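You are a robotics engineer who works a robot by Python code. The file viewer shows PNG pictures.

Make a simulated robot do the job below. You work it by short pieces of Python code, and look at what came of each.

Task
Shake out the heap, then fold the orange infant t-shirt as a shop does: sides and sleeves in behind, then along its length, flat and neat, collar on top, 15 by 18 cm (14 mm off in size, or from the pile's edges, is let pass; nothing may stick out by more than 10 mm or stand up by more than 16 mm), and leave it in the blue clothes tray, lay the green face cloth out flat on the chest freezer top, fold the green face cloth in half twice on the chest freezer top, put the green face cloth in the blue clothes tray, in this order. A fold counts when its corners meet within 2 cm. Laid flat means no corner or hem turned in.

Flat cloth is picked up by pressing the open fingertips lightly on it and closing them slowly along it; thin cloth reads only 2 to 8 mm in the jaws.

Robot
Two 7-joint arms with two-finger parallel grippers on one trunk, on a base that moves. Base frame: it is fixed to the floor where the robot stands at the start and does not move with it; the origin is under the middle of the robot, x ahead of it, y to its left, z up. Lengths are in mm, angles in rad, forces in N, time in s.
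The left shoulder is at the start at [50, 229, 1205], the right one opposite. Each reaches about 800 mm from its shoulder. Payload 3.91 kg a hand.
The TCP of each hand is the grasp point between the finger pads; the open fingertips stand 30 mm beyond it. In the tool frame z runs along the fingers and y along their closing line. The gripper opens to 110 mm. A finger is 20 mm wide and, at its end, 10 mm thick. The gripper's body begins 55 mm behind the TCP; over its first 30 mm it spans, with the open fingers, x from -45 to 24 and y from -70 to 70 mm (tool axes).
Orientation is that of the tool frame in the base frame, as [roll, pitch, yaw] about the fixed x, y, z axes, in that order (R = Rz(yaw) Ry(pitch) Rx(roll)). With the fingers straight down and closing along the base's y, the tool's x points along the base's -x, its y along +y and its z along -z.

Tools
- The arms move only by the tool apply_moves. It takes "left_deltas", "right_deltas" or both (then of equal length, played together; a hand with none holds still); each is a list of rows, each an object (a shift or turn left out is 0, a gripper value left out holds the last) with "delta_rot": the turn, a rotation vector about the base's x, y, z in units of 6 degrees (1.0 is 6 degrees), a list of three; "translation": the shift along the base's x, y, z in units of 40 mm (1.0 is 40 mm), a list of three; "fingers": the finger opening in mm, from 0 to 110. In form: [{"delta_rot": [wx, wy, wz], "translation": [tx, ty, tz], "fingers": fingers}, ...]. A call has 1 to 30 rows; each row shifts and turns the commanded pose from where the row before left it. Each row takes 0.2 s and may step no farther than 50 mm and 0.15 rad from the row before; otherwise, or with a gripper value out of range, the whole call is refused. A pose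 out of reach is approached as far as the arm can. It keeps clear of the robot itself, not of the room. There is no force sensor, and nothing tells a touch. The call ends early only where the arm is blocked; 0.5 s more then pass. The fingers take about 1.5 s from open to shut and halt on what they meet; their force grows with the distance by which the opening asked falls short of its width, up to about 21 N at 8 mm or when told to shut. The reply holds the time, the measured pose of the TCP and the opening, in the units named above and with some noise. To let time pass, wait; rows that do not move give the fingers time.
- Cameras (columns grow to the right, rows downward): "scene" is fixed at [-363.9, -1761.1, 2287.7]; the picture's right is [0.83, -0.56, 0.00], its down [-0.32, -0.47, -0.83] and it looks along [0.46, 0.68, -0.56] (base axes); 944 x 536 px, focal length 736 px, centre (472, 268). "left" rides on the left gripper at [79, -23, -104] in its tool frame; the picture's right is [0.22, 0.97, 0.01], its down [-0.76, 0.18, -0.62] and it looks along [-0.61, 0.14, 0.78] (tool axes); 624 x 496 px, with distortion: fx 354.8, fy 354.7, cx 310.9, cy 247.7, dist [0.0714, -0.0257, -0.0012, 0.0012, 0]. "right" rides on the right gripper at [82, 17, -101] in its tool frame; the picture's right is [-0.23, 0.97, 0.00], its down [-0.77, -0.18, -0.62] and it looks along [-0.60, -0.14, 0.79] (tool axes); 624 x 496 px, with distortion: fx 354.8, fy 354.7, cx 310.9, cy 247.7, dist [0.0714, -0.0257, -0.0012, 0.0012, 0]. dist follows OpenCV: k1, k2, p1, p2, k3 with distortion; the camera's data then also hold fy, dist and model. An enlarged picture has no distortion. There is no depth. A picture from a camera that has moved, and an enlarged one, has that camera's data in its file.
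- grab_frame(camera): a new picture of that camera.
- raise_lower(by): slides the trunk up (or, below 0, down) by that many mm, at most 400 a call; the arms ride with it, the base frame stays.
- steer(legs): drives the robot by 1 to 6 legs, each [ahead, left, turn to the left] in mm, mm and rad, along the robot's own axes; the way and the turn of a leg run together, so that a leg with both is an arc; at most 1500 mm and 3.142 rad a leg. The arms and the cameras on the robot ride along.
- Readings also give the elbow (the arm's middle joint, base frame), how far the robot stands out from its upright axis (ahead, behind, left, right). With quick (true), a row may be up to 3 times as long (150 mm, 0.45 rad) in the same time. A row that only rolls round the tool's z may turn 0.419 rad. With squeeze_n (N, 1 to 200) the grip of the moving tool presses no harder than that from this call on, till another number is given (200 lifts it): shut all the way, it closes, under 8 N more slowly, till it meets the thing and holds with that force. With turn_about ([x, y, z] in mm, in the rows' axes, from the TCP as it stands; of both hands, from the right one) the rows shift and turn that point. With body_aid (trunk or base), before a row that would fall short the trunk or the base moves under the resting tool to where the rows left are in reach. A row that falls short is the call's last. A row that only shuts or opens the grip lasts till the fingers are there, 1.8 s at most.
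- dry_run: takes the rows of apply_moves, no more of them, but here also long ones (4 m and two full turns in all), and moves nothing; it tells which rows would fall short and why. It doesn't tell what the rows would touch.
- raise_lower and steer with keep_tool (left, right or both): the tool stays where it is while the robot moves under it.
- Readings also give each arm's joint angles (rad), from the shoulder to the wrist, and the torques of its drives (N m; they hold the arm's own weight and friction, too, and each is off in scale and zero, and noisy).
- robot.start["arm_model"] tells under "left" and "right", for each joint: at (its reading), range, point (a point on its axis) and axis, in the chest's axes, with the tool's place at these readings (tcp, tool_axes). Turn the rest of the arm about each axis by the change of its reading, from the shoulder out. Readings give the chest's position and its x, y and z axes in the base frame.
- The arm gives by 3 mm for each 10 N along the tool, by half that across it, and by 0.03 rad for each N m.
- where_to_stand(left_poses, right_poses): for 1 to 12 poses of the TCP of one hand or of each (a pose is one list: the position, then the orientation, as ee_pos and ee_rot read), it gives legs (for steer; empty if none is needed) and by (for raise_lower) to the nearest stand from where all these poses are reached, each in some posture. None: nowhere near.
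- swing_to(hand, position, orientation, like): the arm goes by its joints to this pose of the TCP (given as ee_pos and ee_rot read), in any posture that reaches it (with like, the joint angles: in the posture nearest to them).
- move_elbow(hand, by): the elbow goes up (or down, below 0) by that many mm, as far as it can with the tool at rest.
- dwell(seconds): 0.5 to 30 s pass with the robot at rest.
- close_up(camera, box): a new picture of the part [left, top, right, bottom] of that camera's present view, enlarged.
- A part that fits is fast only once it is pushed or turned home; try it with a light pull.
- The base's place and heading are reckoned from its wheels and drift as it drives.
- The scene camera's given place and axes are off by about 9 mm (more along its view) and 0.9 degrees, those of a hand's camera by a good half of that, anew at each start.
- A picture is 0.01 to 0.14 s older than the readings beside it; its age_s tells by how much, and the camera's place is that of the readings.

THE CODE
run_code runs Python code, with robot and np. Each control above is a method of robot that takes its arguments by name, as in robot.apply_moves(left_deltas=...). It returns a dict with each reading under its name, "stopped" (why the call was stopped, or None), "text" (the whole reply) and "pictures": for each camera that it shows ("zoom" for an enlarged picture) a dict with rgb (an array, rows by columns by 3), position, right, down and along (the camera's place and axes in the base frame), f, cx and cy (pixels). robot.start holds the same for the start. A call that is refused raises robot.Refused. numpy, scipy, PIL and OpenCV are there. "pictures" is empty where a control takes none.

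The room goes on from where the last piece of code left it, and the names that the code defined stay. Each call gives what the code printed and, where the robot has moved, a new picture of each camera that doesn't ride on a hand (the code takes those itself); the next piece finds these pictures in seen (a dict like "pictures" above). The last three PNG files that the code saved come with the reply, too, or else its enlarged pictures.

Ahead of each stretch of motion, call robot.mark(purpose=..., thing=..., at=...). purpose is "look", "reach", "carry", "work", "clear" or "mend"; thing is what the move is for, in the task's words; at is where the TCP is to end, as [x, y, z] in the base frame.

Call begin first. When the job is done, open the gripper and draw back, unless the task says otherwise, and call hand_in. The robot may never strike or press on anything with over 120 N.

Request:
begin()

```text
The code runs in /workdir/runs/start0.
clock: 0.0
left_ee_pos: [416.0, 17.0, 1142.4]
left_ee_rot: [3.134, 0.002, 3.141]
left_gripper_width: 110.0
left_joint angles: [1.756, 0.295, -1.389, 1.656, -1.372, 1.792, -1.742]
left_joint torques: [12.94, 0.4, 6.42, -1.33, -0.03, 0.04, 0.14]
left_elbow: [347.0, 299.9, 1263.9]
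right_ee_pos: [345.5, -337.3, 1148.0]
right_ee_rot: [-3.14, 0.007, 3.141]
right_gripper_width: 110.0
right_joint angles: [1.468, 1.302, -0.976, 2.091, -1.339, 2.007, -2.309]
right_joint torques: [7.77, 1.14, 5.85, -1.04, 0.04, -0.13, -0.12]
right_elbow: [149.0, -523.0, 1206.0]
trunk travel left (down, up): [-425.0, 78.0]
robot x, y, heading: [1.4, 1.9, -0.002]
stands out: [460.0, 300.0, 360.0, 590.0]
chest position: [0.0, -0.0, 1204.9]
chest axes: [[1.0, 0.0, 0.0], [0.0, 1.0, 0.0], [0.0, 0.0, 1.0]]
at 0 s; pictures: scene
```

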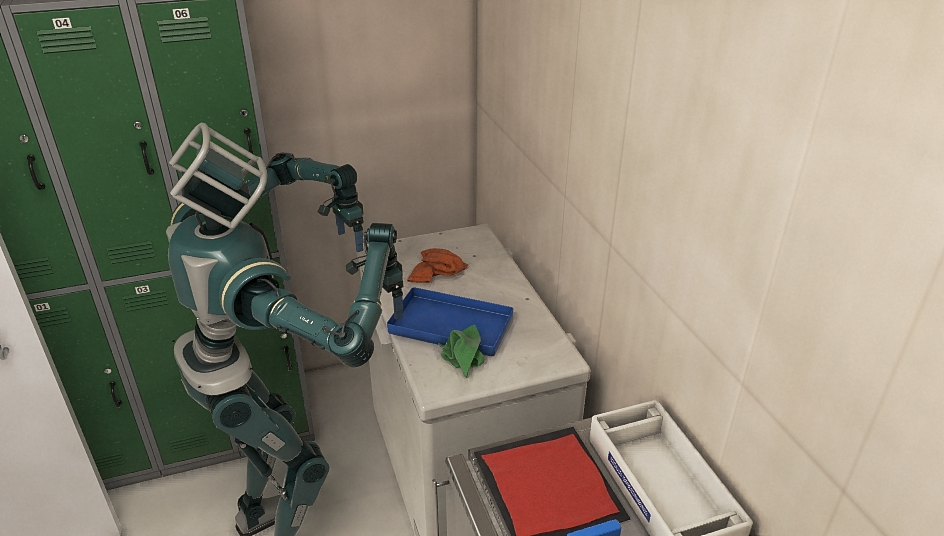

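```python
from PIL import Image
import json
print(robot.start.keys())
print(robot.start['text'] if 'text' in robot.start else '')
print(robot.start['arm_model'])
def save(p,name):
    Image.fromarray(p['rgb']).save(name)
r=robot.close_up(camera='scene',box=[350,200,610,420])
z=r['pictures']['zoom']; print({k:v for k,v in z.items() if k!='rgb'}, z['rgb'].shape); save(z,'z.png')
for c in ['left','right']:
    r=robot.grab_frame(camera=c)
    p=r['pictures'][c]; print({k:v for k,v in p.items() if k!='rgb'}); save(p,c+'.png')
    globals()['P0'+c]=p
print({k:v for k,v in robot.start['pictures']['scene'].items() if k!='rgb'})
```

```text
dict_keys(['stopped', 'text', 'clock', 'left_ee_pos', 'left_ee_rot', 'left_gripper_width', 'left_joint angles', 'left_joint torques', 'left_elbow', 'right_ee_pos', 'right_ee_rot', 'right_gripper_width', 'right_joint angles', 'right_joint torques', 'right_elbow', 'trunk travel left (down, up)', 'robot x, y, heading', 'stands out', 'chest position', 'chest axes', 'pictures', 'arm_model'])
clock: 0.0
left_ee_pos: [416.0, 17.0, 1142.4]
left_ee_rot: [3.134, 0.002, 3.141]
left_gripper_width: 110.0
left_joint angles: [1.756, 0.295, -1.389, 1.656, -1.372, 1.792, -1.742]
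left_joint torques: [12.94, 0.4, 6.42, -1.33, -0.03, 0.04, 0.14]
left_elbow: [347.0, 299.9, 1263.9]
right_ee_pos: [345.5, -337.3, 1148.0]
right_ee_rot: [-3.14, 0.007, 3.141]
right_gripper_width: 110.0
right_joint angles: [1.468, 1.302, -0.976, 2.091, -1.339, 2.007, -2.309]
right_joint torques: [7.77, 1.14, 5.85, -1.04, 0.04, -0.13, -0.12]
right_elbow: [149.0, -523.0, 1206.0]
trunk travel left (down, up): [-425.0, 78.0]
robot x, y, heading: [1.4, 1.9, -0.002]
stands out: [460.0, 300.0, 360.0, 590.0]
chest position: [0.0, -0.0, 1204.9]
chest axes: [[1.0, 0.0, 0.0], [0.0, 1.0, 0.0], [0.0, 0.0, 1.0]]
{'left': {'at': [1.75615, 0.29426, -1.38963, 1.65562, -1.372, 1.79315, -1.74219], 'range': [[-1.15192, 2.96706], [-0.40143, 2.56563], [-2.56563, 2.56563], [0.03491, 2.51327], [-2.86234, 2.86234], [-2.00713, 2.00713], [-3.00197, 3.00197]], 'point': [[50.0, 164.6, 0.0], [50.0, 229.0, 0.0], [137.5, 256.0, 16.4], [346.5, 300.1, 59.3], [381.7, 211.9, 83.7], [415.7, 15.5, 127.3], [415.8, 15.9, 72.3]], 'axis': [[0.0, -1.0, 0.0], [-0.1842, 0.0, 0.9829], [-0.9406, -0.2901, -0.1763], [0.2326, -0.1725, -0.9572], [-0.1667, 0.9625, -0.214], [0.9852, 0.1712, 0.0023], [-0.0011, -0.0069, 1.0]], 'slides': [False, False, False, False, False, False, False], 'tcp': [415.9, 16.9, -62.7], 'tool_axes': [[-1.0, -0.0007, -0.0011], [-0.0007, 1.0, 0.0069], [0.0011, 0.0069, -1.0]]}, 'right': {'at': [1.468, 1.30167, -0.97546, 2.09143, -1.33954, 2.0073, -2.30855], 'range': [[-1.15192, 2.96706], [-0.40143, 2.56563], [-2.56563, 2.56563], [0.03491, 2.51327], [-2.86234, 2.86234], [-2.00713, 2.00713], [-3.00197, 3.00197]], 'point': [[50.0, -164.6, 0.0], [50.0, -229.0, 0.0], [74.6, -318.7, -2.5], [149.0, -523.4, 1.1], [220.4, -473.6, 46.2], [344.2, -336.8, 133.2], [344.6, -336.9, 78.2]], 'axis': [[0.0, -1.0, 0.0],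 [-0.1027, 0.0, -0.9947], [0.2646, -0.964, -0.0273], [-0.4527, -0.1492, 0.8791], [0.6071, 0.6705, 0.4264], [-0.7394, 0.6732, -0.0058], [0.007, -0.0009, -1.0]], 'slides': [False, False, False, False, False, False, False], 'tcp': [345.6, -337.0, -56.8], 'tool_axes': [[-1.0, 0.0008, -0.007], [0.0008, 1.0, -0.0009], [0.007, -0.0009, -1.0]]}}
{'position': array([ -363.9, -1761.1,  2287.7]), 'right': array([ 0.8274, -0.5615,  0.    ]), 'down': array([-0.3161, -0.4658, -0.8265]), 'along': array([ 0.4641,  0.6839, -0.5629]), 'f': 1794.0, 'cx': 452.5, 'cy': 165.7, 'age_s': 0.135} (536, 944, 3)
{'position': array([ 336.4,   -7.2, 1247.7]), 'right': array([-0.2239,  0.9746,  0.0022]), 'down': array([0.7592, 0.173 , 0.6274]), 'along': array([ 0.6111,  0.1422, -0.7787]), 'f': 354.8, 'cx': 310.9, 'cy': 247.7, 'fy': 354.7, 'dist': array([ 0.0714, -0.0257, -0.0012,  0.0012,  0.    ]), 'model': 'radial', 'age_s': 0.124}
{'position': array([ 263. , -320.2, 1249. ]), 'right': array([0.227 , 0.9739, 0.001 ]), 'down': array([ 0.7607, -0.1779,  0.6243]), 'along': array([ 0.6082, -0.1409, -0.7812]), 'f': 354.8, 'cx': 310.9, 'cy': 247.7, 'fy': 354.7, 'dist': array([ 0.0714, -0.0257, -0.0012,  0.0012,  0.    ]), 'model': 'radial', 'age_s': 0.127}
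{'position': array([ -363.9, -1761.1,  2287.7]), 'right': array([ 0.8274, -0.5615,  0.    ]), 'down': array([-0.3161, -0.4658, -0.8265]), 'along': array([ 0.4641,  0.6839, -0.5629]), 'f': 736.3, 'cx': 472.0, 'cy': 268.0, 'age_s': 0.135}
at 0 s; pictures: z.png, left.png, right.png
```

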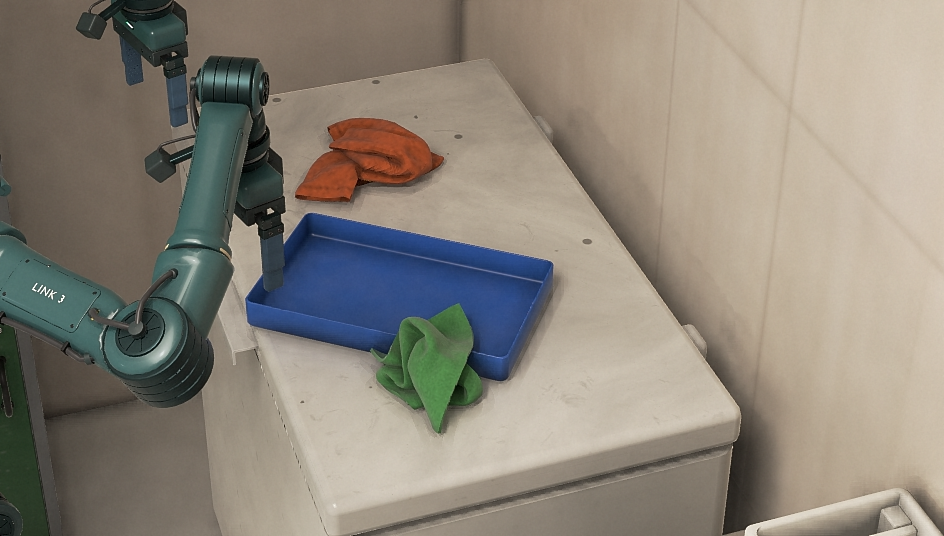

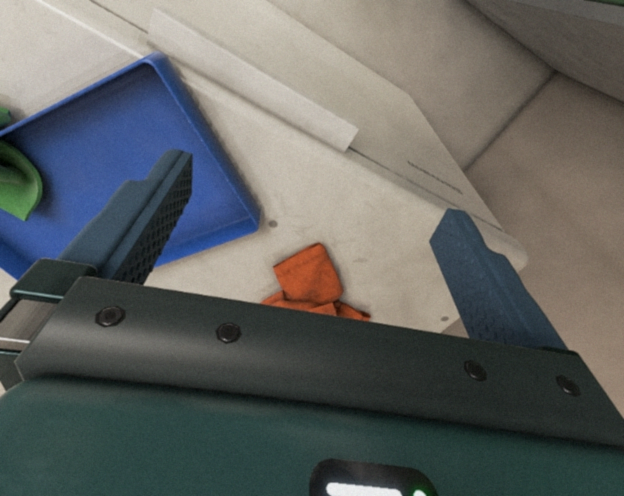

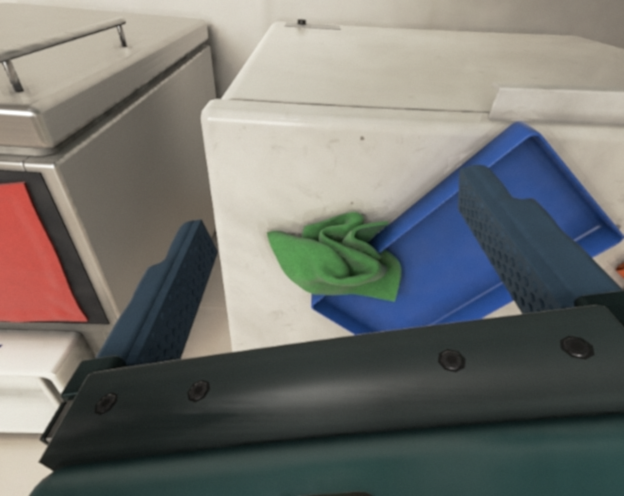

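```python
import cv2
def ray(p,u,v):
    if 'dist' in p and p['dist'] is not None:
        K=np.array([[p['f'],0,p['cx']],[0,p.get('fy',p['f']),p['cy']],[0,0,1]])
        x,y=cv2.undistortPoints(np.array([[[u,v]]],float),K,np.array(p['dist'],float))[0,0]
    else:
        x=(u-p['cx'])/p['f']; y=(v-p['cy'])/p['f']
    d=np.array(p['along'])+x*np.array(p['right'])+y*np.array(p['down'])
    return np.array(p['position'],float), d/np.linalg.norm(d)
def onz(p,u,v,z):
    o,d=ray(p,u,v); return o+d*(z-o[2])/d[2]
def tri(obs):
    A=np.zeros((3,3)); b=np.zeros(3); rs=[]
    for p,u,v in obs:
        o,d=ray(p,u,v); M=np.eye(3)-np.outer(d,d); A+=M; b+=M@o; rs.append((o,d))
    X=np.linalg.solve(A,b)
    return X.round(1),[round(float(np.linalg.norm(np.cross(X-o,d))),1) for o,d in rs]
def proj(p,X):
    X=np.atleast_2d(np.array(X,float))-np.array(p['position'])
    c=np.stack([X@np.array(p['right']),X@np.array(p['down']),X@np.array(p['along'])],1)
    x=c[:,0]/c[:,2]; y=c[:,1]/c[:,2]
    if 'dist' in p and p['dist'] is not None:
        k1,k2,p1,p2,k3=p['dist']; r2=x*x+y*y; f=1+k1*r2+k2*r2*r2+k3*r2**3
        x,y=x*f+2*p1*x*y+p2*(r2+2*x*x), y*f+p1*(r2+2*y*y)+2*p2*x*y
    return np.stack([p['cx']+p['f']*x,p['cy']+p.get('fy',p['f'])*y],1)
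Z0=z
print('tray near-left rim corner',tri([(Z0,247,300),(P0left,157,54),(P0right,521,122)]))
print('tray far-left rim corner',tri([(Z0,308,213),(P0left,261,229)]))
print('tray far right',tri([(Z0,552,262),(P0right,360,335)]))
print('tray near right',tri([(Z0,507,360),(P0right,312,304)]))
print('green tip',tri([(Z0,440,433),(P0right,268,232)]))
print('spot',tri([(Z0,302,402),(P0right,362,138)]))
print('shirt c1',tri([(Z0,296,197),(P0left,321,242)]),tri([(Z0,296,197),(P0left,273,267)]))
print('shirt c2',tri([(Z0,352,199),(P0left,273,267)]))
r=robot.close_up(camera='scene',box=[395,235,485,295]); Zs=r['pictures']['zoom']; save(Zs,'z.png')
r=robot.close_up(camera='left',box=[200,180,420,340]); ZL=r['pictures']['zoom']; save(ZL,'l.png')
r=robot.close_up(camera='right',box=[200,90,460,350]); ZR=r['pictures']['zoom']; save(ZR,'r.png')
```

```text
tray near-left rim corner (array([ 438.1, -132.4,  862.6]), [12.4, 2.9, 9.6])
tray far-left rim corner (array([598.6,  -9.7, 868.9]), [15.2, 15.2])
tray far right (array([ 742.5, -344.9,  902.4]), [15.1, 15.1])
tray near right (array([ 640.4, -412.1,  874.6]), [16.0, 16.0])
green tip (array([ 522.8, -445.9,  837.8]), [15.2, 15.2])
spot (array([ 424.4, -295.8,  822.2]), [16.2, 16.2])
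shirt c1 (array([628.3,  77.7, 833.3]), [15.6, 15.6]) (array([601.7,   8.2, 905.2]), [34.2, 34.2])
shirt c2 (array([681.7,  16. , 845.2]), [15.0, 15.0])
at 0 s; pictures: z.png, l.png, r.png
```

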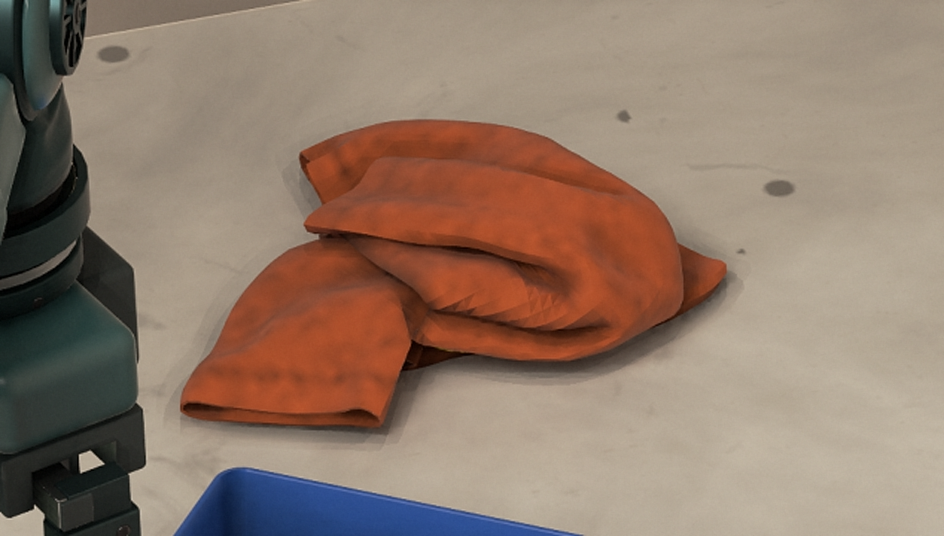

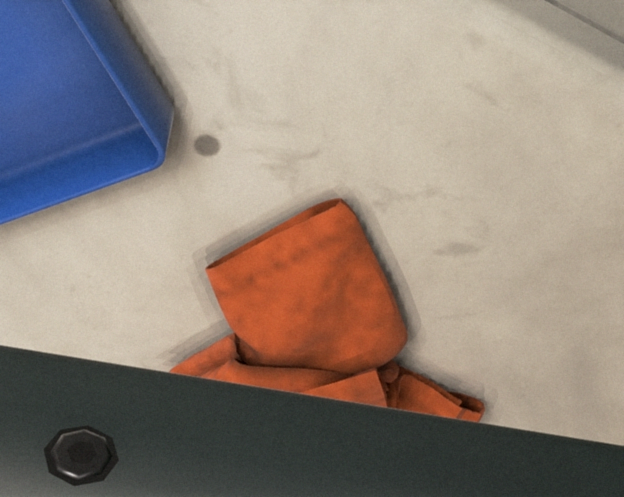

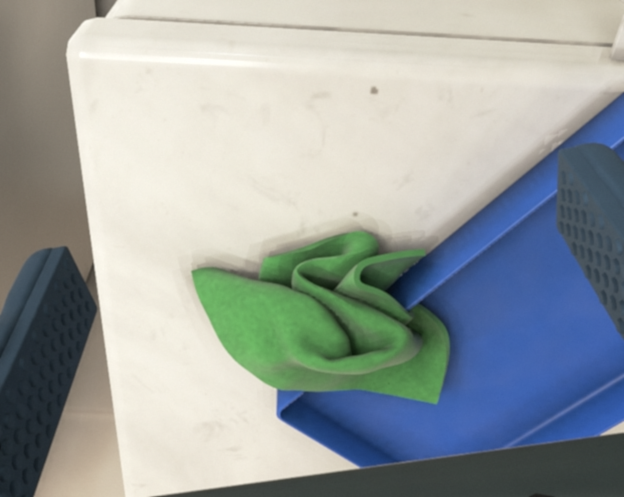

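```python
def cu(cam,box,name=None):
    r=robot.close_up(camera=cam,box=box); p=r['pictures']['zoom']
    if name: save(p,name)
    return p
Za=cu('scene',[310,185,450,265],'a.png')
Zb=cu('scene',[365,275,525,365],'b.png')
Zc=cu('scene',[400,335,600,448],'c.png')
for nm,(u,v) in dict(FL=(490,59),NR=(332,532),FR=(741,412),NL=(180,105)).items():
    print(nm,onz(Z0,u,v,830).round())
```

```text
FL [1055.  225.  830.]
NR [ 321. -513.  830.]
FR [ 830. -620.  830.]
NL [587. 378. 830.]
at 0 s; pictures: a.png, b.png, c.png
```

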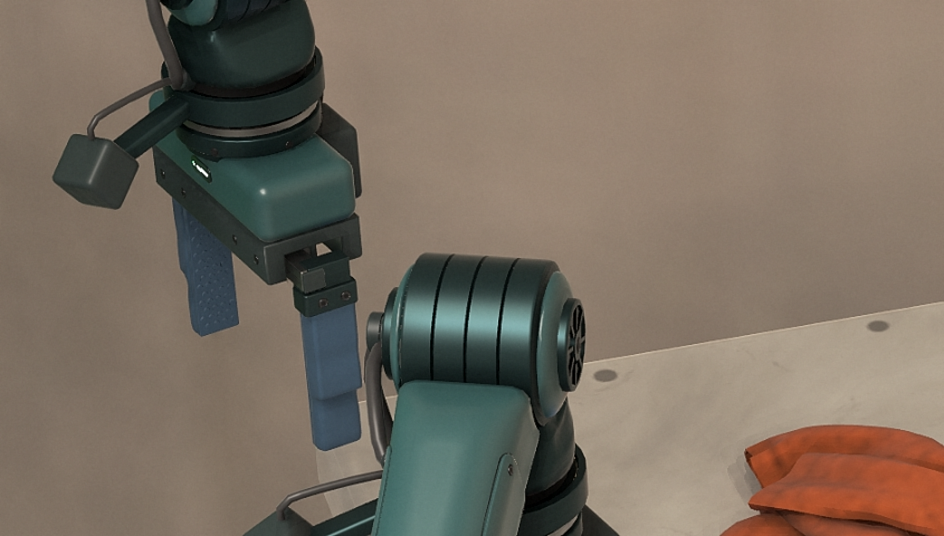

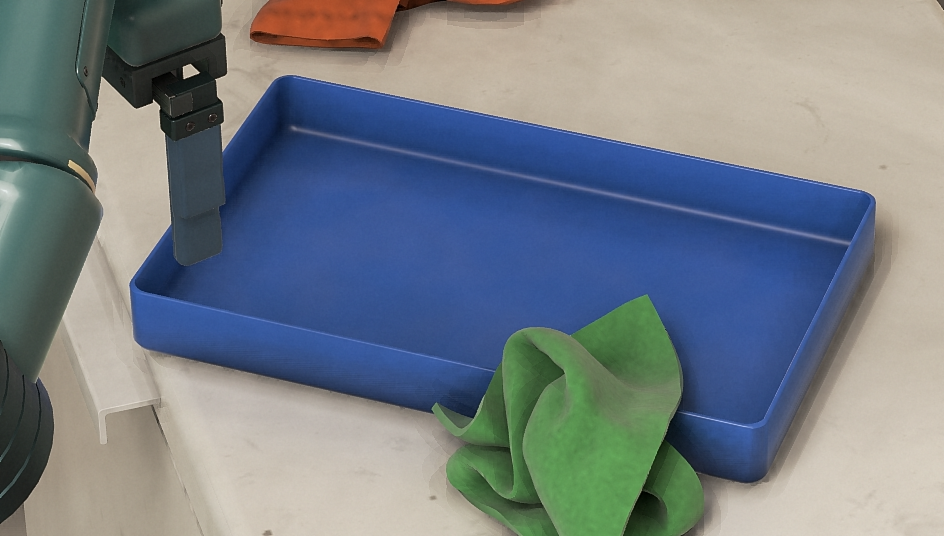

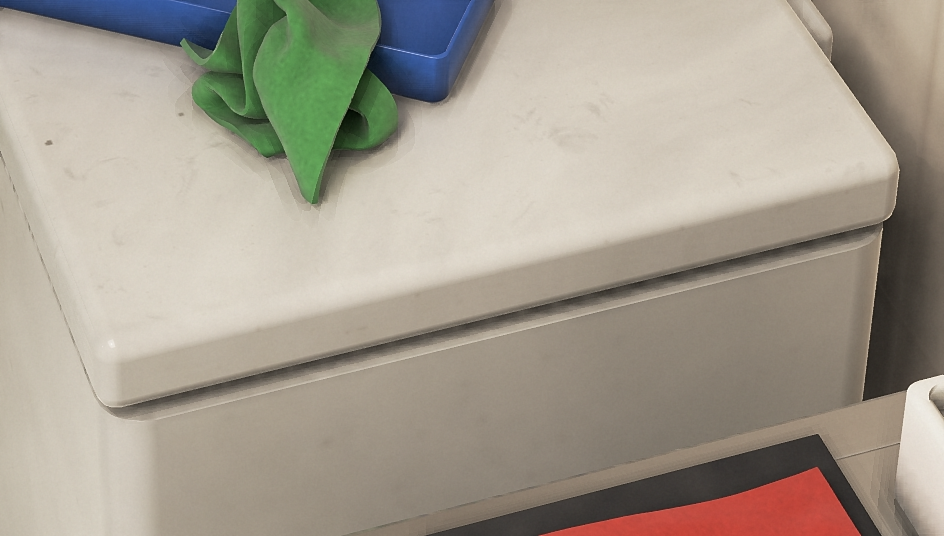

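```python
La=cu('left',[100,30,320,260],'a.png')
Lb=cu('left',[380,180,560,340],'b.png')
Ra=cu('right',[430,80,624,290],'c.png')
for p in (La,Lb,Ra): print({k:v for k,v in p.items() if k!='rgb'},p['rgb'].shape)
```

```text
{'position': array([ 336.4,   -7.2, 1247.7]), 'right': array([-0.2239,  0.9746,  0.0022]), 'down': array([0.7592, 0.173 , 0.6274]), 'along': array([ 0.6111,  0.1422, -0.7787]), 'f': 784.0, 'cx': 530.5, 'cy': 469.4, 'age_s': 0.124} (497, 624, 3)
{'position': array([ 336.4,   -7.2, 1247.7]), 'right': array([-0.2239,  0.9746,  0.0022]), 'down': array([0.7592, 0.173 , 0.6274]), 'along': array([ 0.6111,  0.1422, -0.7787]), 'f': 1108.3, 'cx': -172.9, 'cy': 210.0, 'age_s': 0.124} (497, 624, 3)
{'position': array([ 263. , -320.2, 1249. ]), 'right': array([0.227 , 0.9739, 0.001 ]), 'down': array([ 0.7607, -0.1779,  0.6243]), 'along': array([ 0.6082, -0.1409, -0.7812]), 'f': 855.6, 'cx': -114.7, 'cy': 395.4, 'age_s': 0.127} (497, 624, 3)
at 0 s; pictures: a.png, b.png, c.png
```

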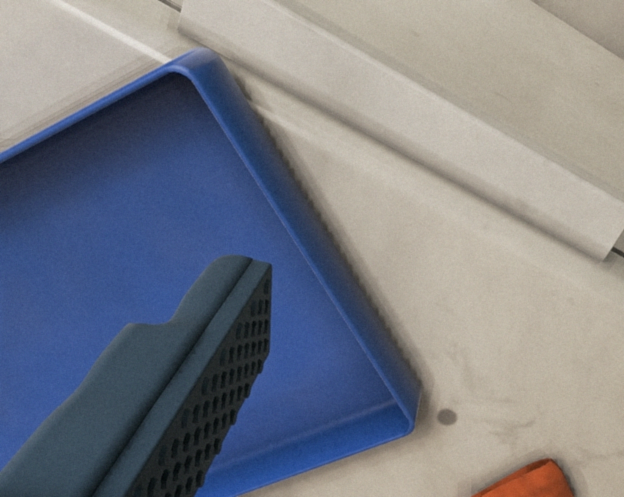

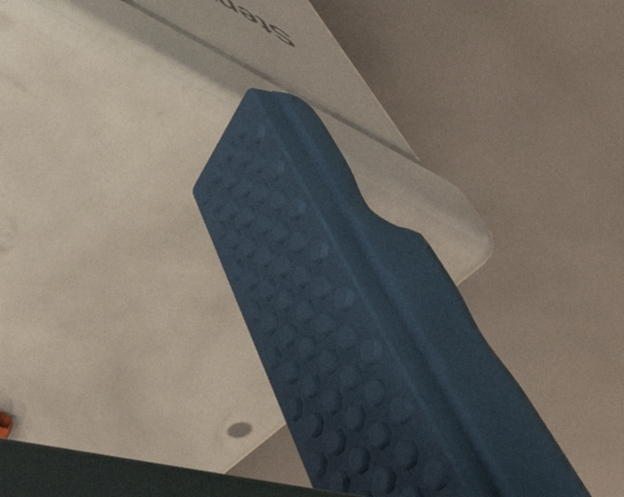

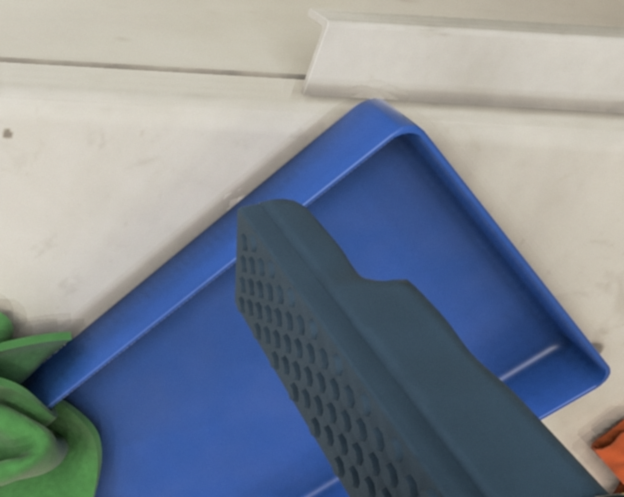

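```python
from scipy.spatial.transform import Rotation as Rot
from scipy.optimize import least_squares
def Rof(rpy): return Rot.from_euler('xyz',rpy).as_matrix()
CORR={c:np.zeros(6) for c in ['scene','left','right']}
def fix(p,cam,corr=None):
    c=CORR[cam] if corr is None else corr
    M=np.stack([p['right'],p['down'],p['along']],1).astype(float)
    U,_,Vt=np.linalg.svd(M); M=U@Vt
    M2=M@Rot.from_rotvec(c[:3]).as_matrix()
    q=dict(p); q['right'],q['down'],q['along']=M2[:,0],M2[:,1],M2[:,2]; q['position']=np.array(p['position'])+M@c[3:]
    return q
S=robot.start
def tp(h,v,S=S): return np.array(S[h+'_ee_pos'])+Rof(S[h+'_ee_rot'])@np.array(v,float)
s,l,rr='scene','left','right'
OBS={ 'tNL':[(Zb,s,135,286),(La,l,176,66),(Ra,rr,412,131)],
'tFL':[(Zb,s,284,76),(La,l,413,433),(Ra,rr,607,377)],
'tNR':[(Zb,s,761,425),(ZR,rr,280,415)],
'sp1':[(Zc,s,49,143),(ZR,rr,374,90)],
'sp2':[(Zc,s,181,114),(ZR,rr,355,214)],
'sp3':[(Za,s,605,375),(Lb,l,239,429)],
'sp4':[(La,l,447,416),(Ra,rr,598,346)],
'g1':[(Zc,s,315,204),(ZR,rr,192,271)],
'g2':[(Zb,s,646,295),(ZR,rr,438,403)],
'g3':[(Zb,s,434,405),(ZR,rr,424,253)],
's1':[(Zs,s,181,407),(ZL,l,343,200)],
's2':[(Zs,s,383,420),(ZL,l,207,268)],
's3':[(Zs,s,301,156),(ZL,l,484,403)],
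'h':[(Zb,s,159,403),(La,l,178,30),(Ra,rr,306,92)]}
KNOWN=[(Za,s,337,446,tp(l,[0,-63,30]),3),(Za,s,217,331,tp(l,[0,55,30]),3),(Zb,s,199,262,tp(rr,[0,-63,30]),3),
(Lb,l,251,88,tp(l,[10,55,30]),1),(Lb,l,193,190,tp(l,[-10,55,30]),1),(La,l,271,263,tp(l,[10,-55,30]),1),(La,l,269,353,tp(l,[-10,-55,30]),1),
(Ra,rr,238,208,tp(rr,[10,55,30]),1),(Ra,rr,237,306,tp(rr,[-10,55,30]),1),(ZR,rr,68,248,tp(rr,[10,-55,30]),1),(ZR,rr,97,313,tp(rr,[-10,-55,30]),1)]
FLAT=['sp1','sp2','sp3','sp4']
def ba(verbose=True):
    names=list(OBS); cams=['scene','left','right']
    X0=[tri([(fix(p,c),u,v) for p,c,u,v in OBS[n]])[0] for n in names]
    x0=np.r_[np.concatenate([CORR[c] for c in cams]),830,np.ravel(X0)]
    def perp(p,u,v,X):
        o,d=ray(p,u,v); return np.cross(X-o,d)
    def f(x):
        C={c:x[6*i:6*i+6] for i,c in enumerate(cams)}; zt=x[18]; X=x[19:].reshape(-1,3); res=[]
        res+=list(C['scene']/np.array([.01,.01,.01,6,6,12]))
        for c in cams[1:]: res+=list(C[c]/np.array([.006,.006,.006,3,3,5]))
        for n,Xn in zip(names,X):
            for p,c,u,v in OBS[n]: res+=list(perp(fix(p,c,C[c]),u,v,Xn)/(1.0 if c=='scene' else 2.0))
            if n in FLAT: res.append((Xn[2]-zt)/0.3)
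        for p,c,u,v,Xk,sg in KNOWN: res+=list(perp(fix(p,c,C[c]),u,v,Xk)/sg)
        return np.array(res)
    sol=least_squares(f,x0,x_scale=np.r_[np.tile([.01,.01,.01,5,5,5],3),np.ones(len(x0)-18)*5],loss='soft_l1')
    for i,c in enumerate(cams): CORR[c]=sol.x[6*i:6*i+6]
    if verbose:
        print({c:(np.degrees(CORR[c][:3]).round(2),CORR[c][3:].round(1)) for c in cams},'ztop',sol.x[18],sol.cost)
        for n in names: print(n,tri([(fix(p,c),u,v) for p,c,u,v in OBS[n]]))
        for p,c,u,v,Xk,sg in KNOWN: print(c,np.linalg.norm(perp(fix(p,c),u,v,Xk)).round(1),end='; ')
    return sol.x[18]
ZT=ba()
def ortho(p,x0,x1,y0,y1,z,sc=1.0,grid=50,name=None,marks=None):
    # up = +x, left = +y
    H=int((x1-x0)*sc); W=int((y1-y0)*sc)
    xs=x1-np.arange(H)/sc; ys=y1-np.arange(W)/sc
    XX,YY=np.meshgrid(xs,ys,indexing='ij')
    uv=proj(p,np.stack([XX.ravel(),YY.ravel(),np.full(XX.size,z)],1)).astype(np.float32)
    im=cv2.remap(p['rgb'],uv[:,0].reshape(H,W),uv[:,1].reshape(H,W),cv2.INTER_CUBIC)
    im=np.ascontiguousarray(im)
    if grid:
        ov=im.copy()
        for x in np.arange(np.ceil(x0/grid)*grid,x1,grid):
            r_=int((x1-x)*sc); cv2.line(ov,(0,r_),(W,r_),(255,255,255),1); cv2.putText(im,str(int(x)),(2,r_-2),0,0.4,(0,0,0),1); cv2.putText(ov,str(int(x)),(2,r_-2),0,0.4,(0,0,0),1)
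        for y in np.arange(np.ceil(y0/grid)*grid,y1,grid):
            c_=int((y1-y)*sc); cv2.line(ov,(c_,0),(c_,H),(255,255,255),1); cv2.putText(im,str(int(y)),(c_+2,12),0,0.4,(0,0,0),1); cv2.putText(ov,str(int(y)),(c_+2,12),0,0.4,(0,0,0),1)
        im=cv2.addWeighted(im,0.7,ov,0.3,0)
    if name: Image.fromarray(im).save(name)
    return im
ortho(fix(Z0,s),250,1150,-700,450,ZT,1.0,name='o.png');
```

```text
{'scene': (array([0.6 , 0.43, 0.17]), array([-0. , -1.4,  0.6])), 'left': (array([-0.18, -0.09, -0.17]), array([ 1.5, -0.4,  1.6])), 'right': (array([ 0.48,  0.08, -0.45]), array([-5.5, -0.5, -1. ]))} ztop 848.8298095600315 7.631560159136331
tNL (array([ 445.6, -133.8,  885.9]), [1.0, 2.0, 0.9])
tFL (array([611. , -11.7, 884.7]), [1.0, 0.5, 0.8])
tNR (array([ 649.9, -411.2,  886.6]), [0.1, 0.1])
sp1 (array([ 424.6, -303.3,  848.4]), [0.2, 0.2])
sp2 (array([ 506.9, -327.4,  849.1]), [0.2, 0.2])
sp3 (array([749.5, 321.3, 848.7]), [0.9, 0.9])
sp4 (array([620.5,   6.8, 849.4]), [0.1, 0.1])
g1 (array([ 526.6, -448. ,  852.8]), [0.7, 0.7])
g2 (array([ 663.5, -290.6,  885.7]), [0.4, 0.4])
g3 (array([ 534.3, -286.8,  869.1]), [0.2, 0.2])
s1 (array([639. ,  78.4, 849.5]), [0.2, 0.2])
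s2 (array([693.8,  19.2, 855.7]), [0.1, 0.1])
s3 (array([763.3, 194.5, 856.8]), [1.5, 1.5])
h (array([ 446.1, -154.2,  821.8]), [0.9, 0.1, 0.8])
scene 0.6; scene 0.7; scene 2.2; left 0.7; left 0.3; left 0.4; left 0.3; right 0.1; right 0.6; right 0.6; right 0.3;
at 0 s; pictures: o.png
```

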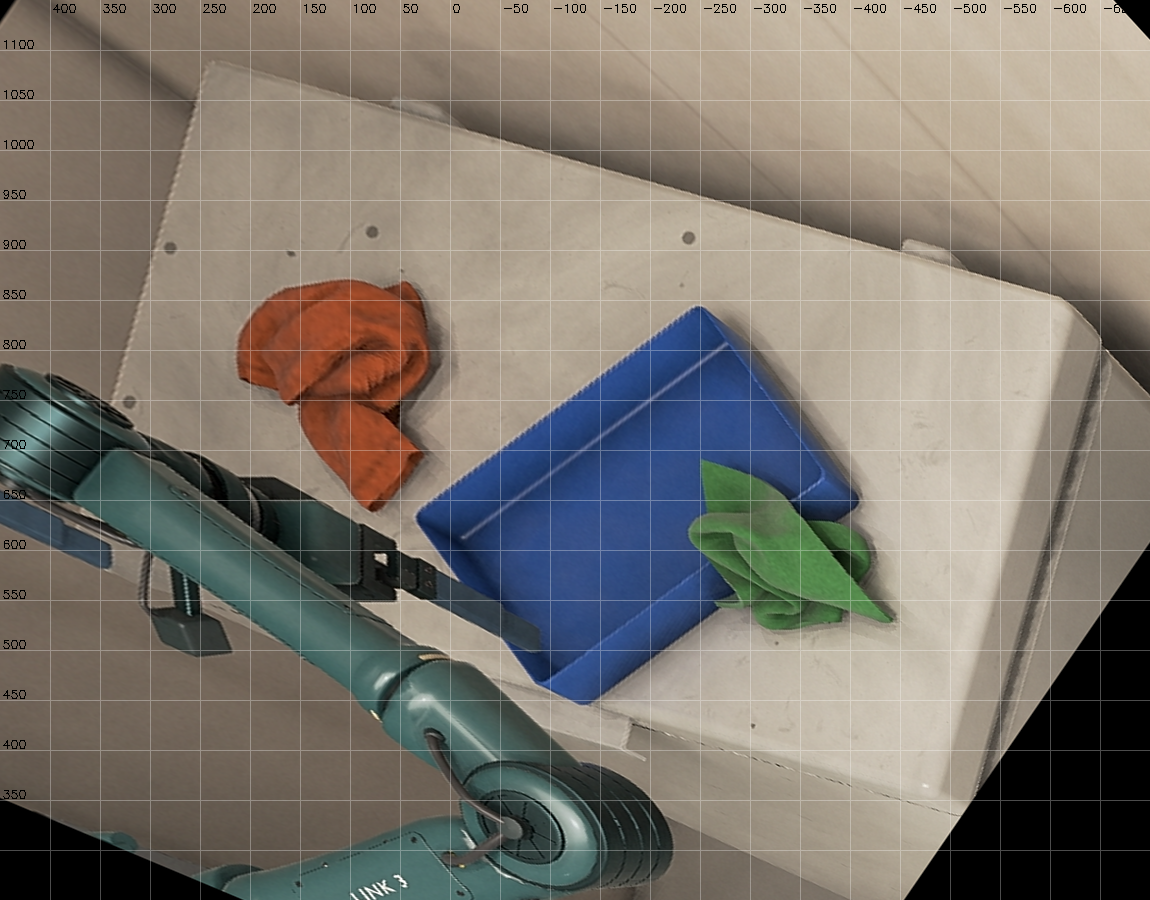

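```python
SC=fix(S['pictures']['scene'],s)
TH=-0.273
U=np.array([np.cos(TH),np.sin(TH),0]); V=np.array([-np.sin(TH),np.cos(TH),0]); ZZ=np.array([0,0,1.])
def uv(X): X=np.array(X,float); return np.stack([X@U,X@V,X[...,2]],-1)
def W(u,v,z): return u*U+v*V+z*ZZ
for nm,(a,b) in dict(lock1=(108,489),lock2=(314,440),wall1=(305,371),wall2=(370,361),foot1=(238,530),foot2=(275,520),cab=(125,534)).items():
    X=onz(SC,a,b,0); print(nm,X.round(),uv(X).round())
for nm,(a,b) in dict(h1=(178,30),h2=(604,261),h3=(624,205)).items():
    X=onz(fix(La,l),a,b,822); print(nm,X.round(),uv(X).round())
print(uv(onz(fix(Zb,s),103,410,815)))
cu('scene',[150,300,450,536],'a.png');
cu('scene',[402,242,474,286],'b.png');
import inspect
print([m for m in dir(robot) if not m.startswith('_')])
```

```text
lock1 [-441.  594.    0.] [-585.  454.    0.]
lock2 [320. 377.   0.] [207. 450.   0.]
wall1 [466. 795.   0.] [234. 892.   0.]
wall2 [747. 687.   0.] [534. 863.   0.]
foot1 [-93. 129.   0.] [-124.   99.    0.]
foot2 [35. 94.  0.] [  8. 100.   0.]
cab [-437.  345.    0.] [-514.  214.    0.]
h1 [ 446. -154.  822.] [471. -28. 822.]
h2 [513.  78. 822.] [473. 213. 822.]
h3 [479.  79. 822.] [440. 206. 822.]
[442.40782118 -16.33296286 815.        ]
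['Refused', 'start']
at 0 s; pictures: a.png, b.png
```

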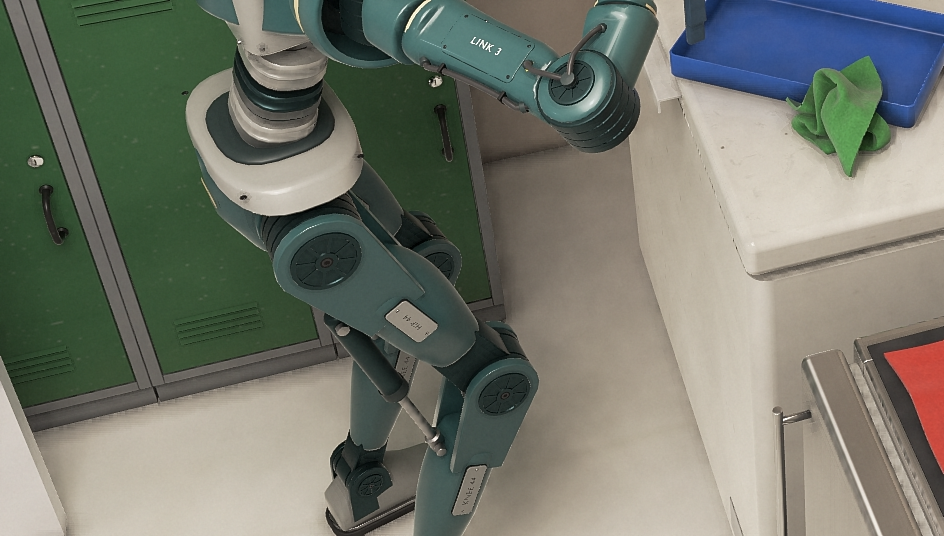

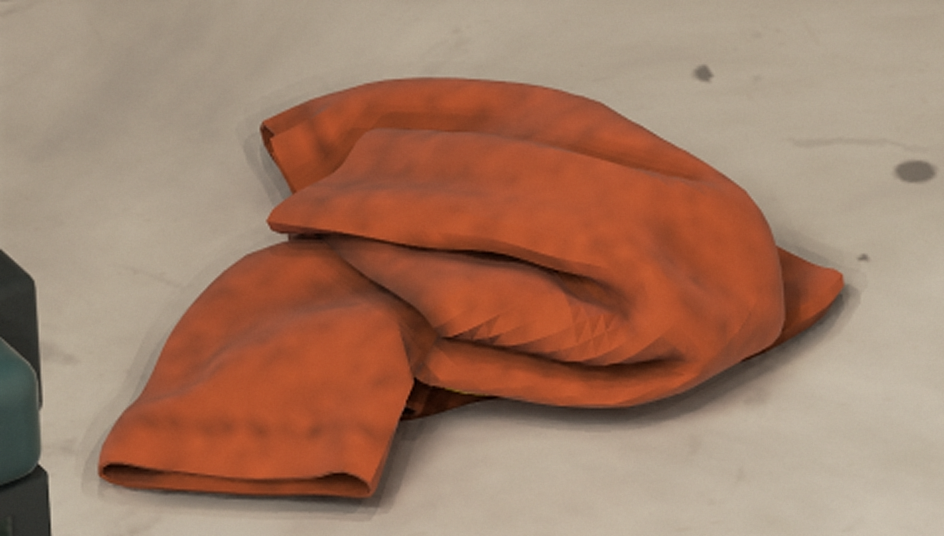

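```python
Zk=cu('scene',[150,300,450,536]); Zk=fix(Zk,s)
def ony(p,a,b,y):
    o,d=ray(p,a,b); return o+d*(y-o[1])/d[1]
def onv(p,a,b,v):
    o,d=ray(p,a,b); return uv(o+d*(v-o@V)/(d@V))
for y in (-100,-150): print('knee',ony(Zk,503,386,y).round(),ony(Zk,538,375,y).round(),'hip',ony(Zk,325,258,y-30).round())
print('L knee',ony(Zk,461,258,100).round())
print('handle up',onv(SC,246,130,430).round(),onv(SC,250,155,430).round(),'low',onv(Zk,443,130,430).round())
print('locker end',onv(SC,244,0,450).round(),onv(SC,314,440,450).round(),onv(SC,268,160,450).round())
cu('scene',[150,100,400,380],'a.png');
AM=S['arm_model']
def fk(h,q,chest=None):
    m=AM[h]; T=np.eye(4); pts=[]
    for i in range(7):
        a=np.array(m['axis'][i]); a/=np.linalg.norm(a); p=np.array(m['point'][i])
        pts.append((T@np.r_[p,1])[:3])
        R=Rot.from_rotvec(a*(q[i]-m['at'][i])).as_matrix(); Ti=np.eye(4); Ti[:3,:3]=R; Ti[:3,3]=p-R@p; T=T@Ti
    tcp=(T@np.r_[m['tcp'],1])[:3]; Rt=T[:3,:3]@np.array(m['tool_axes']).T
    return tcp,Rt,np.array(pts)
r=robot.dry_run(left_deltas=[dict(translation=[2,0,-5])]); print(r['text'])
```

```text
knee [ 150. -100.  381.] [ 204. -100.  369.] hip [ -55. -130.  779.]
knee [ 134. -150.  438.] [ 187. -150.  427.] hip [ -64. -180.  825.]
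L knee [182. 100. 457.]
handle up [ 158.  430. 1389.] [ 157.  430. 1305.] low [160. 430. 478.]
locker end [ 216.  450. 1765.] [207. 450.  -0.] [ 209.  450. 1271.]
every row is in reach
at 0 s; pictures: scene, a.png
```

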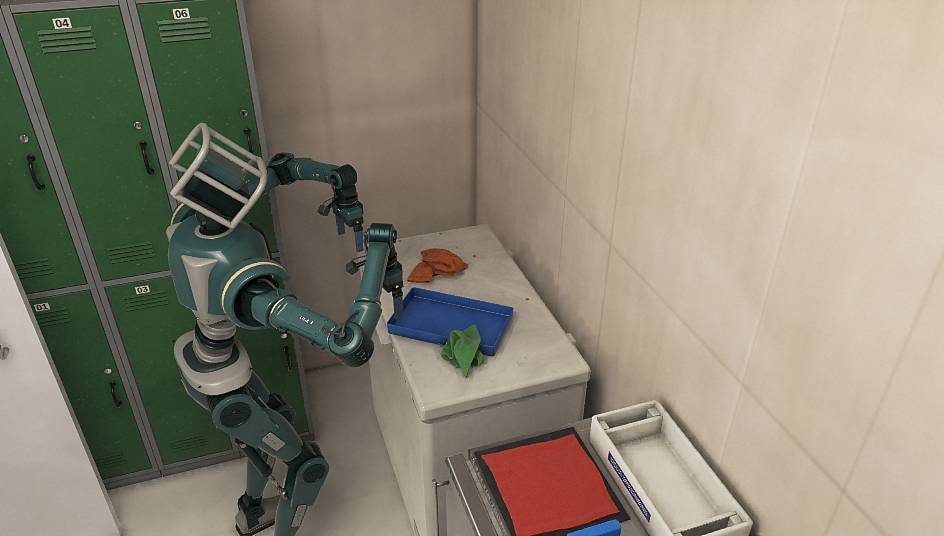

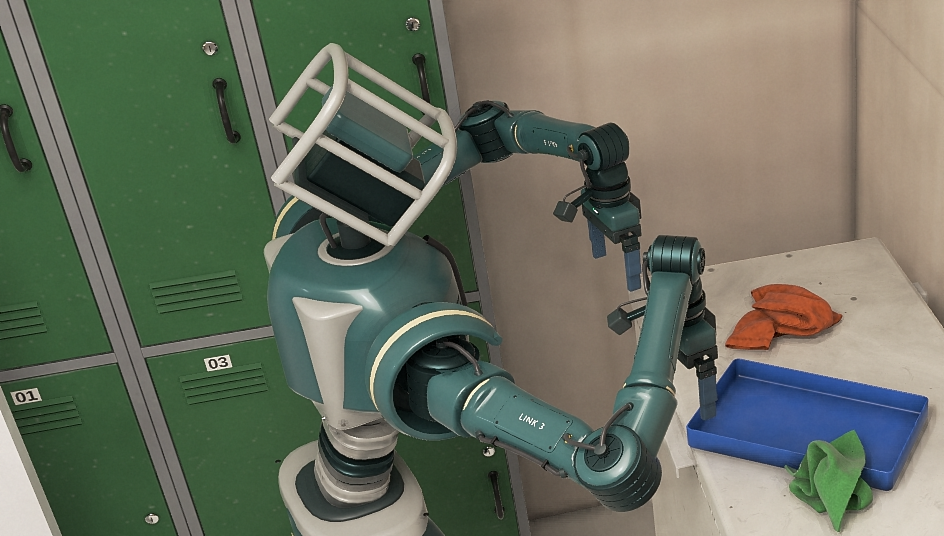

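```python
robot.mark(purpose='reach',thing='orange infant t-shirt',at=[660,0,1142])
r=robot.steer(legs=[[239.5,89.5,-0.193]]); print(r['text']); ST=r
def grab(c,name=None):
    r=robot.grab_frame(camera=c); p=r['pictures'][c]
    if name: save(p,name)
    return p
P1l=grab('left','a.png')
```

```text
clock: 8.0
left_ee_pos: [590.3, 13.9, 1142.4]
left_ee_rot: [3.135, 0.0, 3.013]
left_gripper_width: 110.0
left_joint angles: [1.756, 0.295, -1.389, 1.655, -1.372, 1.792, -1.742]
left_joint torques: [13.01, 0.47, 6.37, -1.46, -0.03, 0.05, 0.11]
left_elbow: [558.1, 304.0, 1263.9]
right_ee_pos: [474.8, -328.0, 1148.0]
right_ee_rot: [3.141, 0.007, 3.011]
right_gripper_width: 110.0
right_joint angles: [1.468, 1.302, -0.976, 2.091, -1.339, 2.007, -2.309]
right_joint torques: [7.81, 0.99, 5.88, -1.11, 0.05, -0.09, -0.11]
right_elbow: [255.8, -487.1, 1205.9]
trunk travel left (down, up): [-425.0, 78.0]
robot x, y, heading: [175.5, 53.3, -0.127]
stands out: [460.0, 300.0, 360.0, 590.0]
chest position: [175.7, 51.0, 1204.9]
chest axes: [[0.9916, -0.1296, -0.0001], [0.1296, 0.9916, 0.0003], [0.0001, -0.0003, 1.0]]
stopped in leg 1: the robot was blocked; the commanded pose is now the measured one
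at 8 s; pictures: scene, a.png
```

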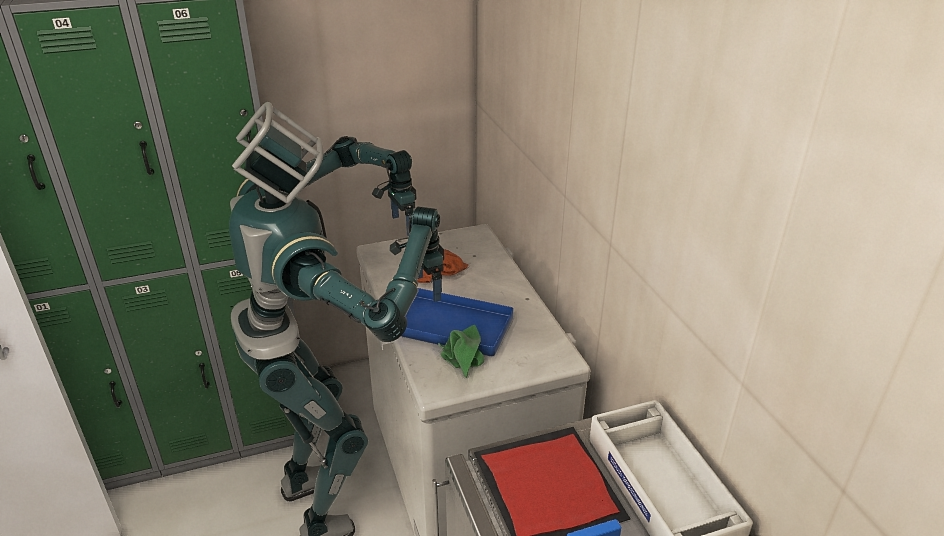

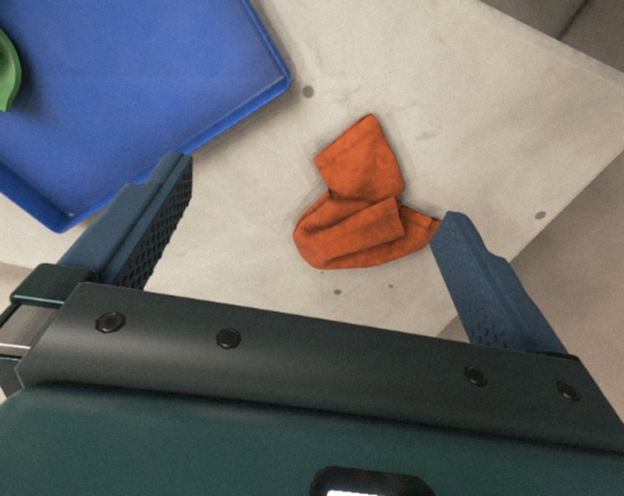

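```python
Lh=cu('left',[270,100,460,290],'a.png')
Lh2=cu('left',[320,170,450,270],'b.png')
LM={n:tri([(fix(p,c),a,b) for p,c,a,b in OBS[n]])[0] for n in OBS}
LM['sp5']=onz(fix(Zs,s),779,188,ZT); LM['sp6']=onz(fix(Zs,s),624,116,ZT); LM['sp7']=onz(fix(Za,s),878,326,ZT)
for n,(a,b) in dict(sp4=(307.5,91.5),sp3=(540,215),sp5=(337.5,292),sp6=(391,286)).items():
    print(n,LM[n].round(1),onz(fix(P1l,l),a,b,ZT).round(1))
P1r=grab('right','c.png')
```

```text
sp4 [620.5   6.8 849.4] [618.    8.7 848.8]
sp3 [749.5 321.3 848.7] [744.  325.  848.8]
sp5 [918.3  77.1 848.8] [914.   83.8 848.8]
sp6 [897.  158.2 848.8] [892.2 165.1 848.8]
at 8 s; pictures: a.png, b.png, c.png
```

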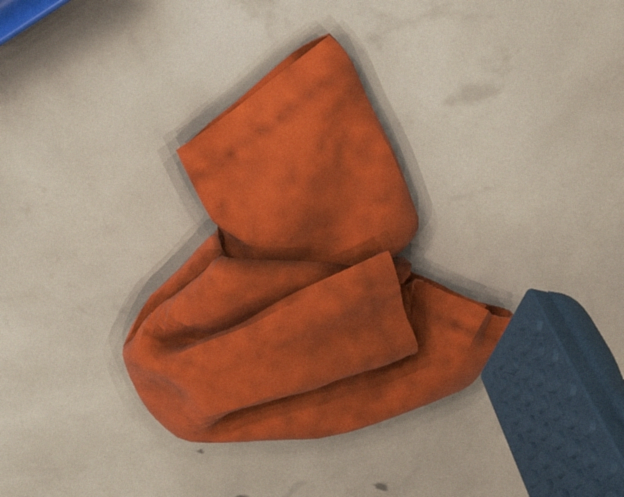

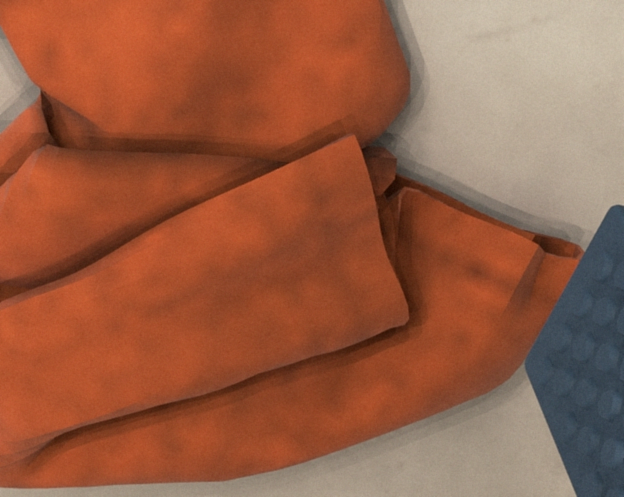

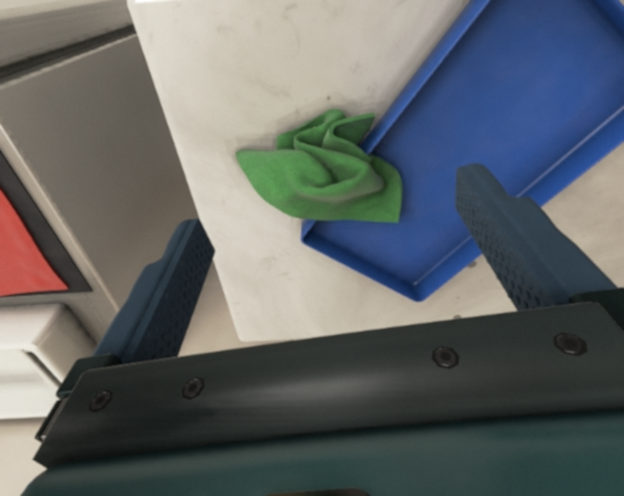

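```python
Lq=cu('left',[270,60,570,310],'a.png')
Rq=cu('right',[220,80,500,330],'b.png')
print(Lq['f'],Rq['f'])
```

```text
715.3 713.9
at 8 s; pictures: a.png, b.png
```

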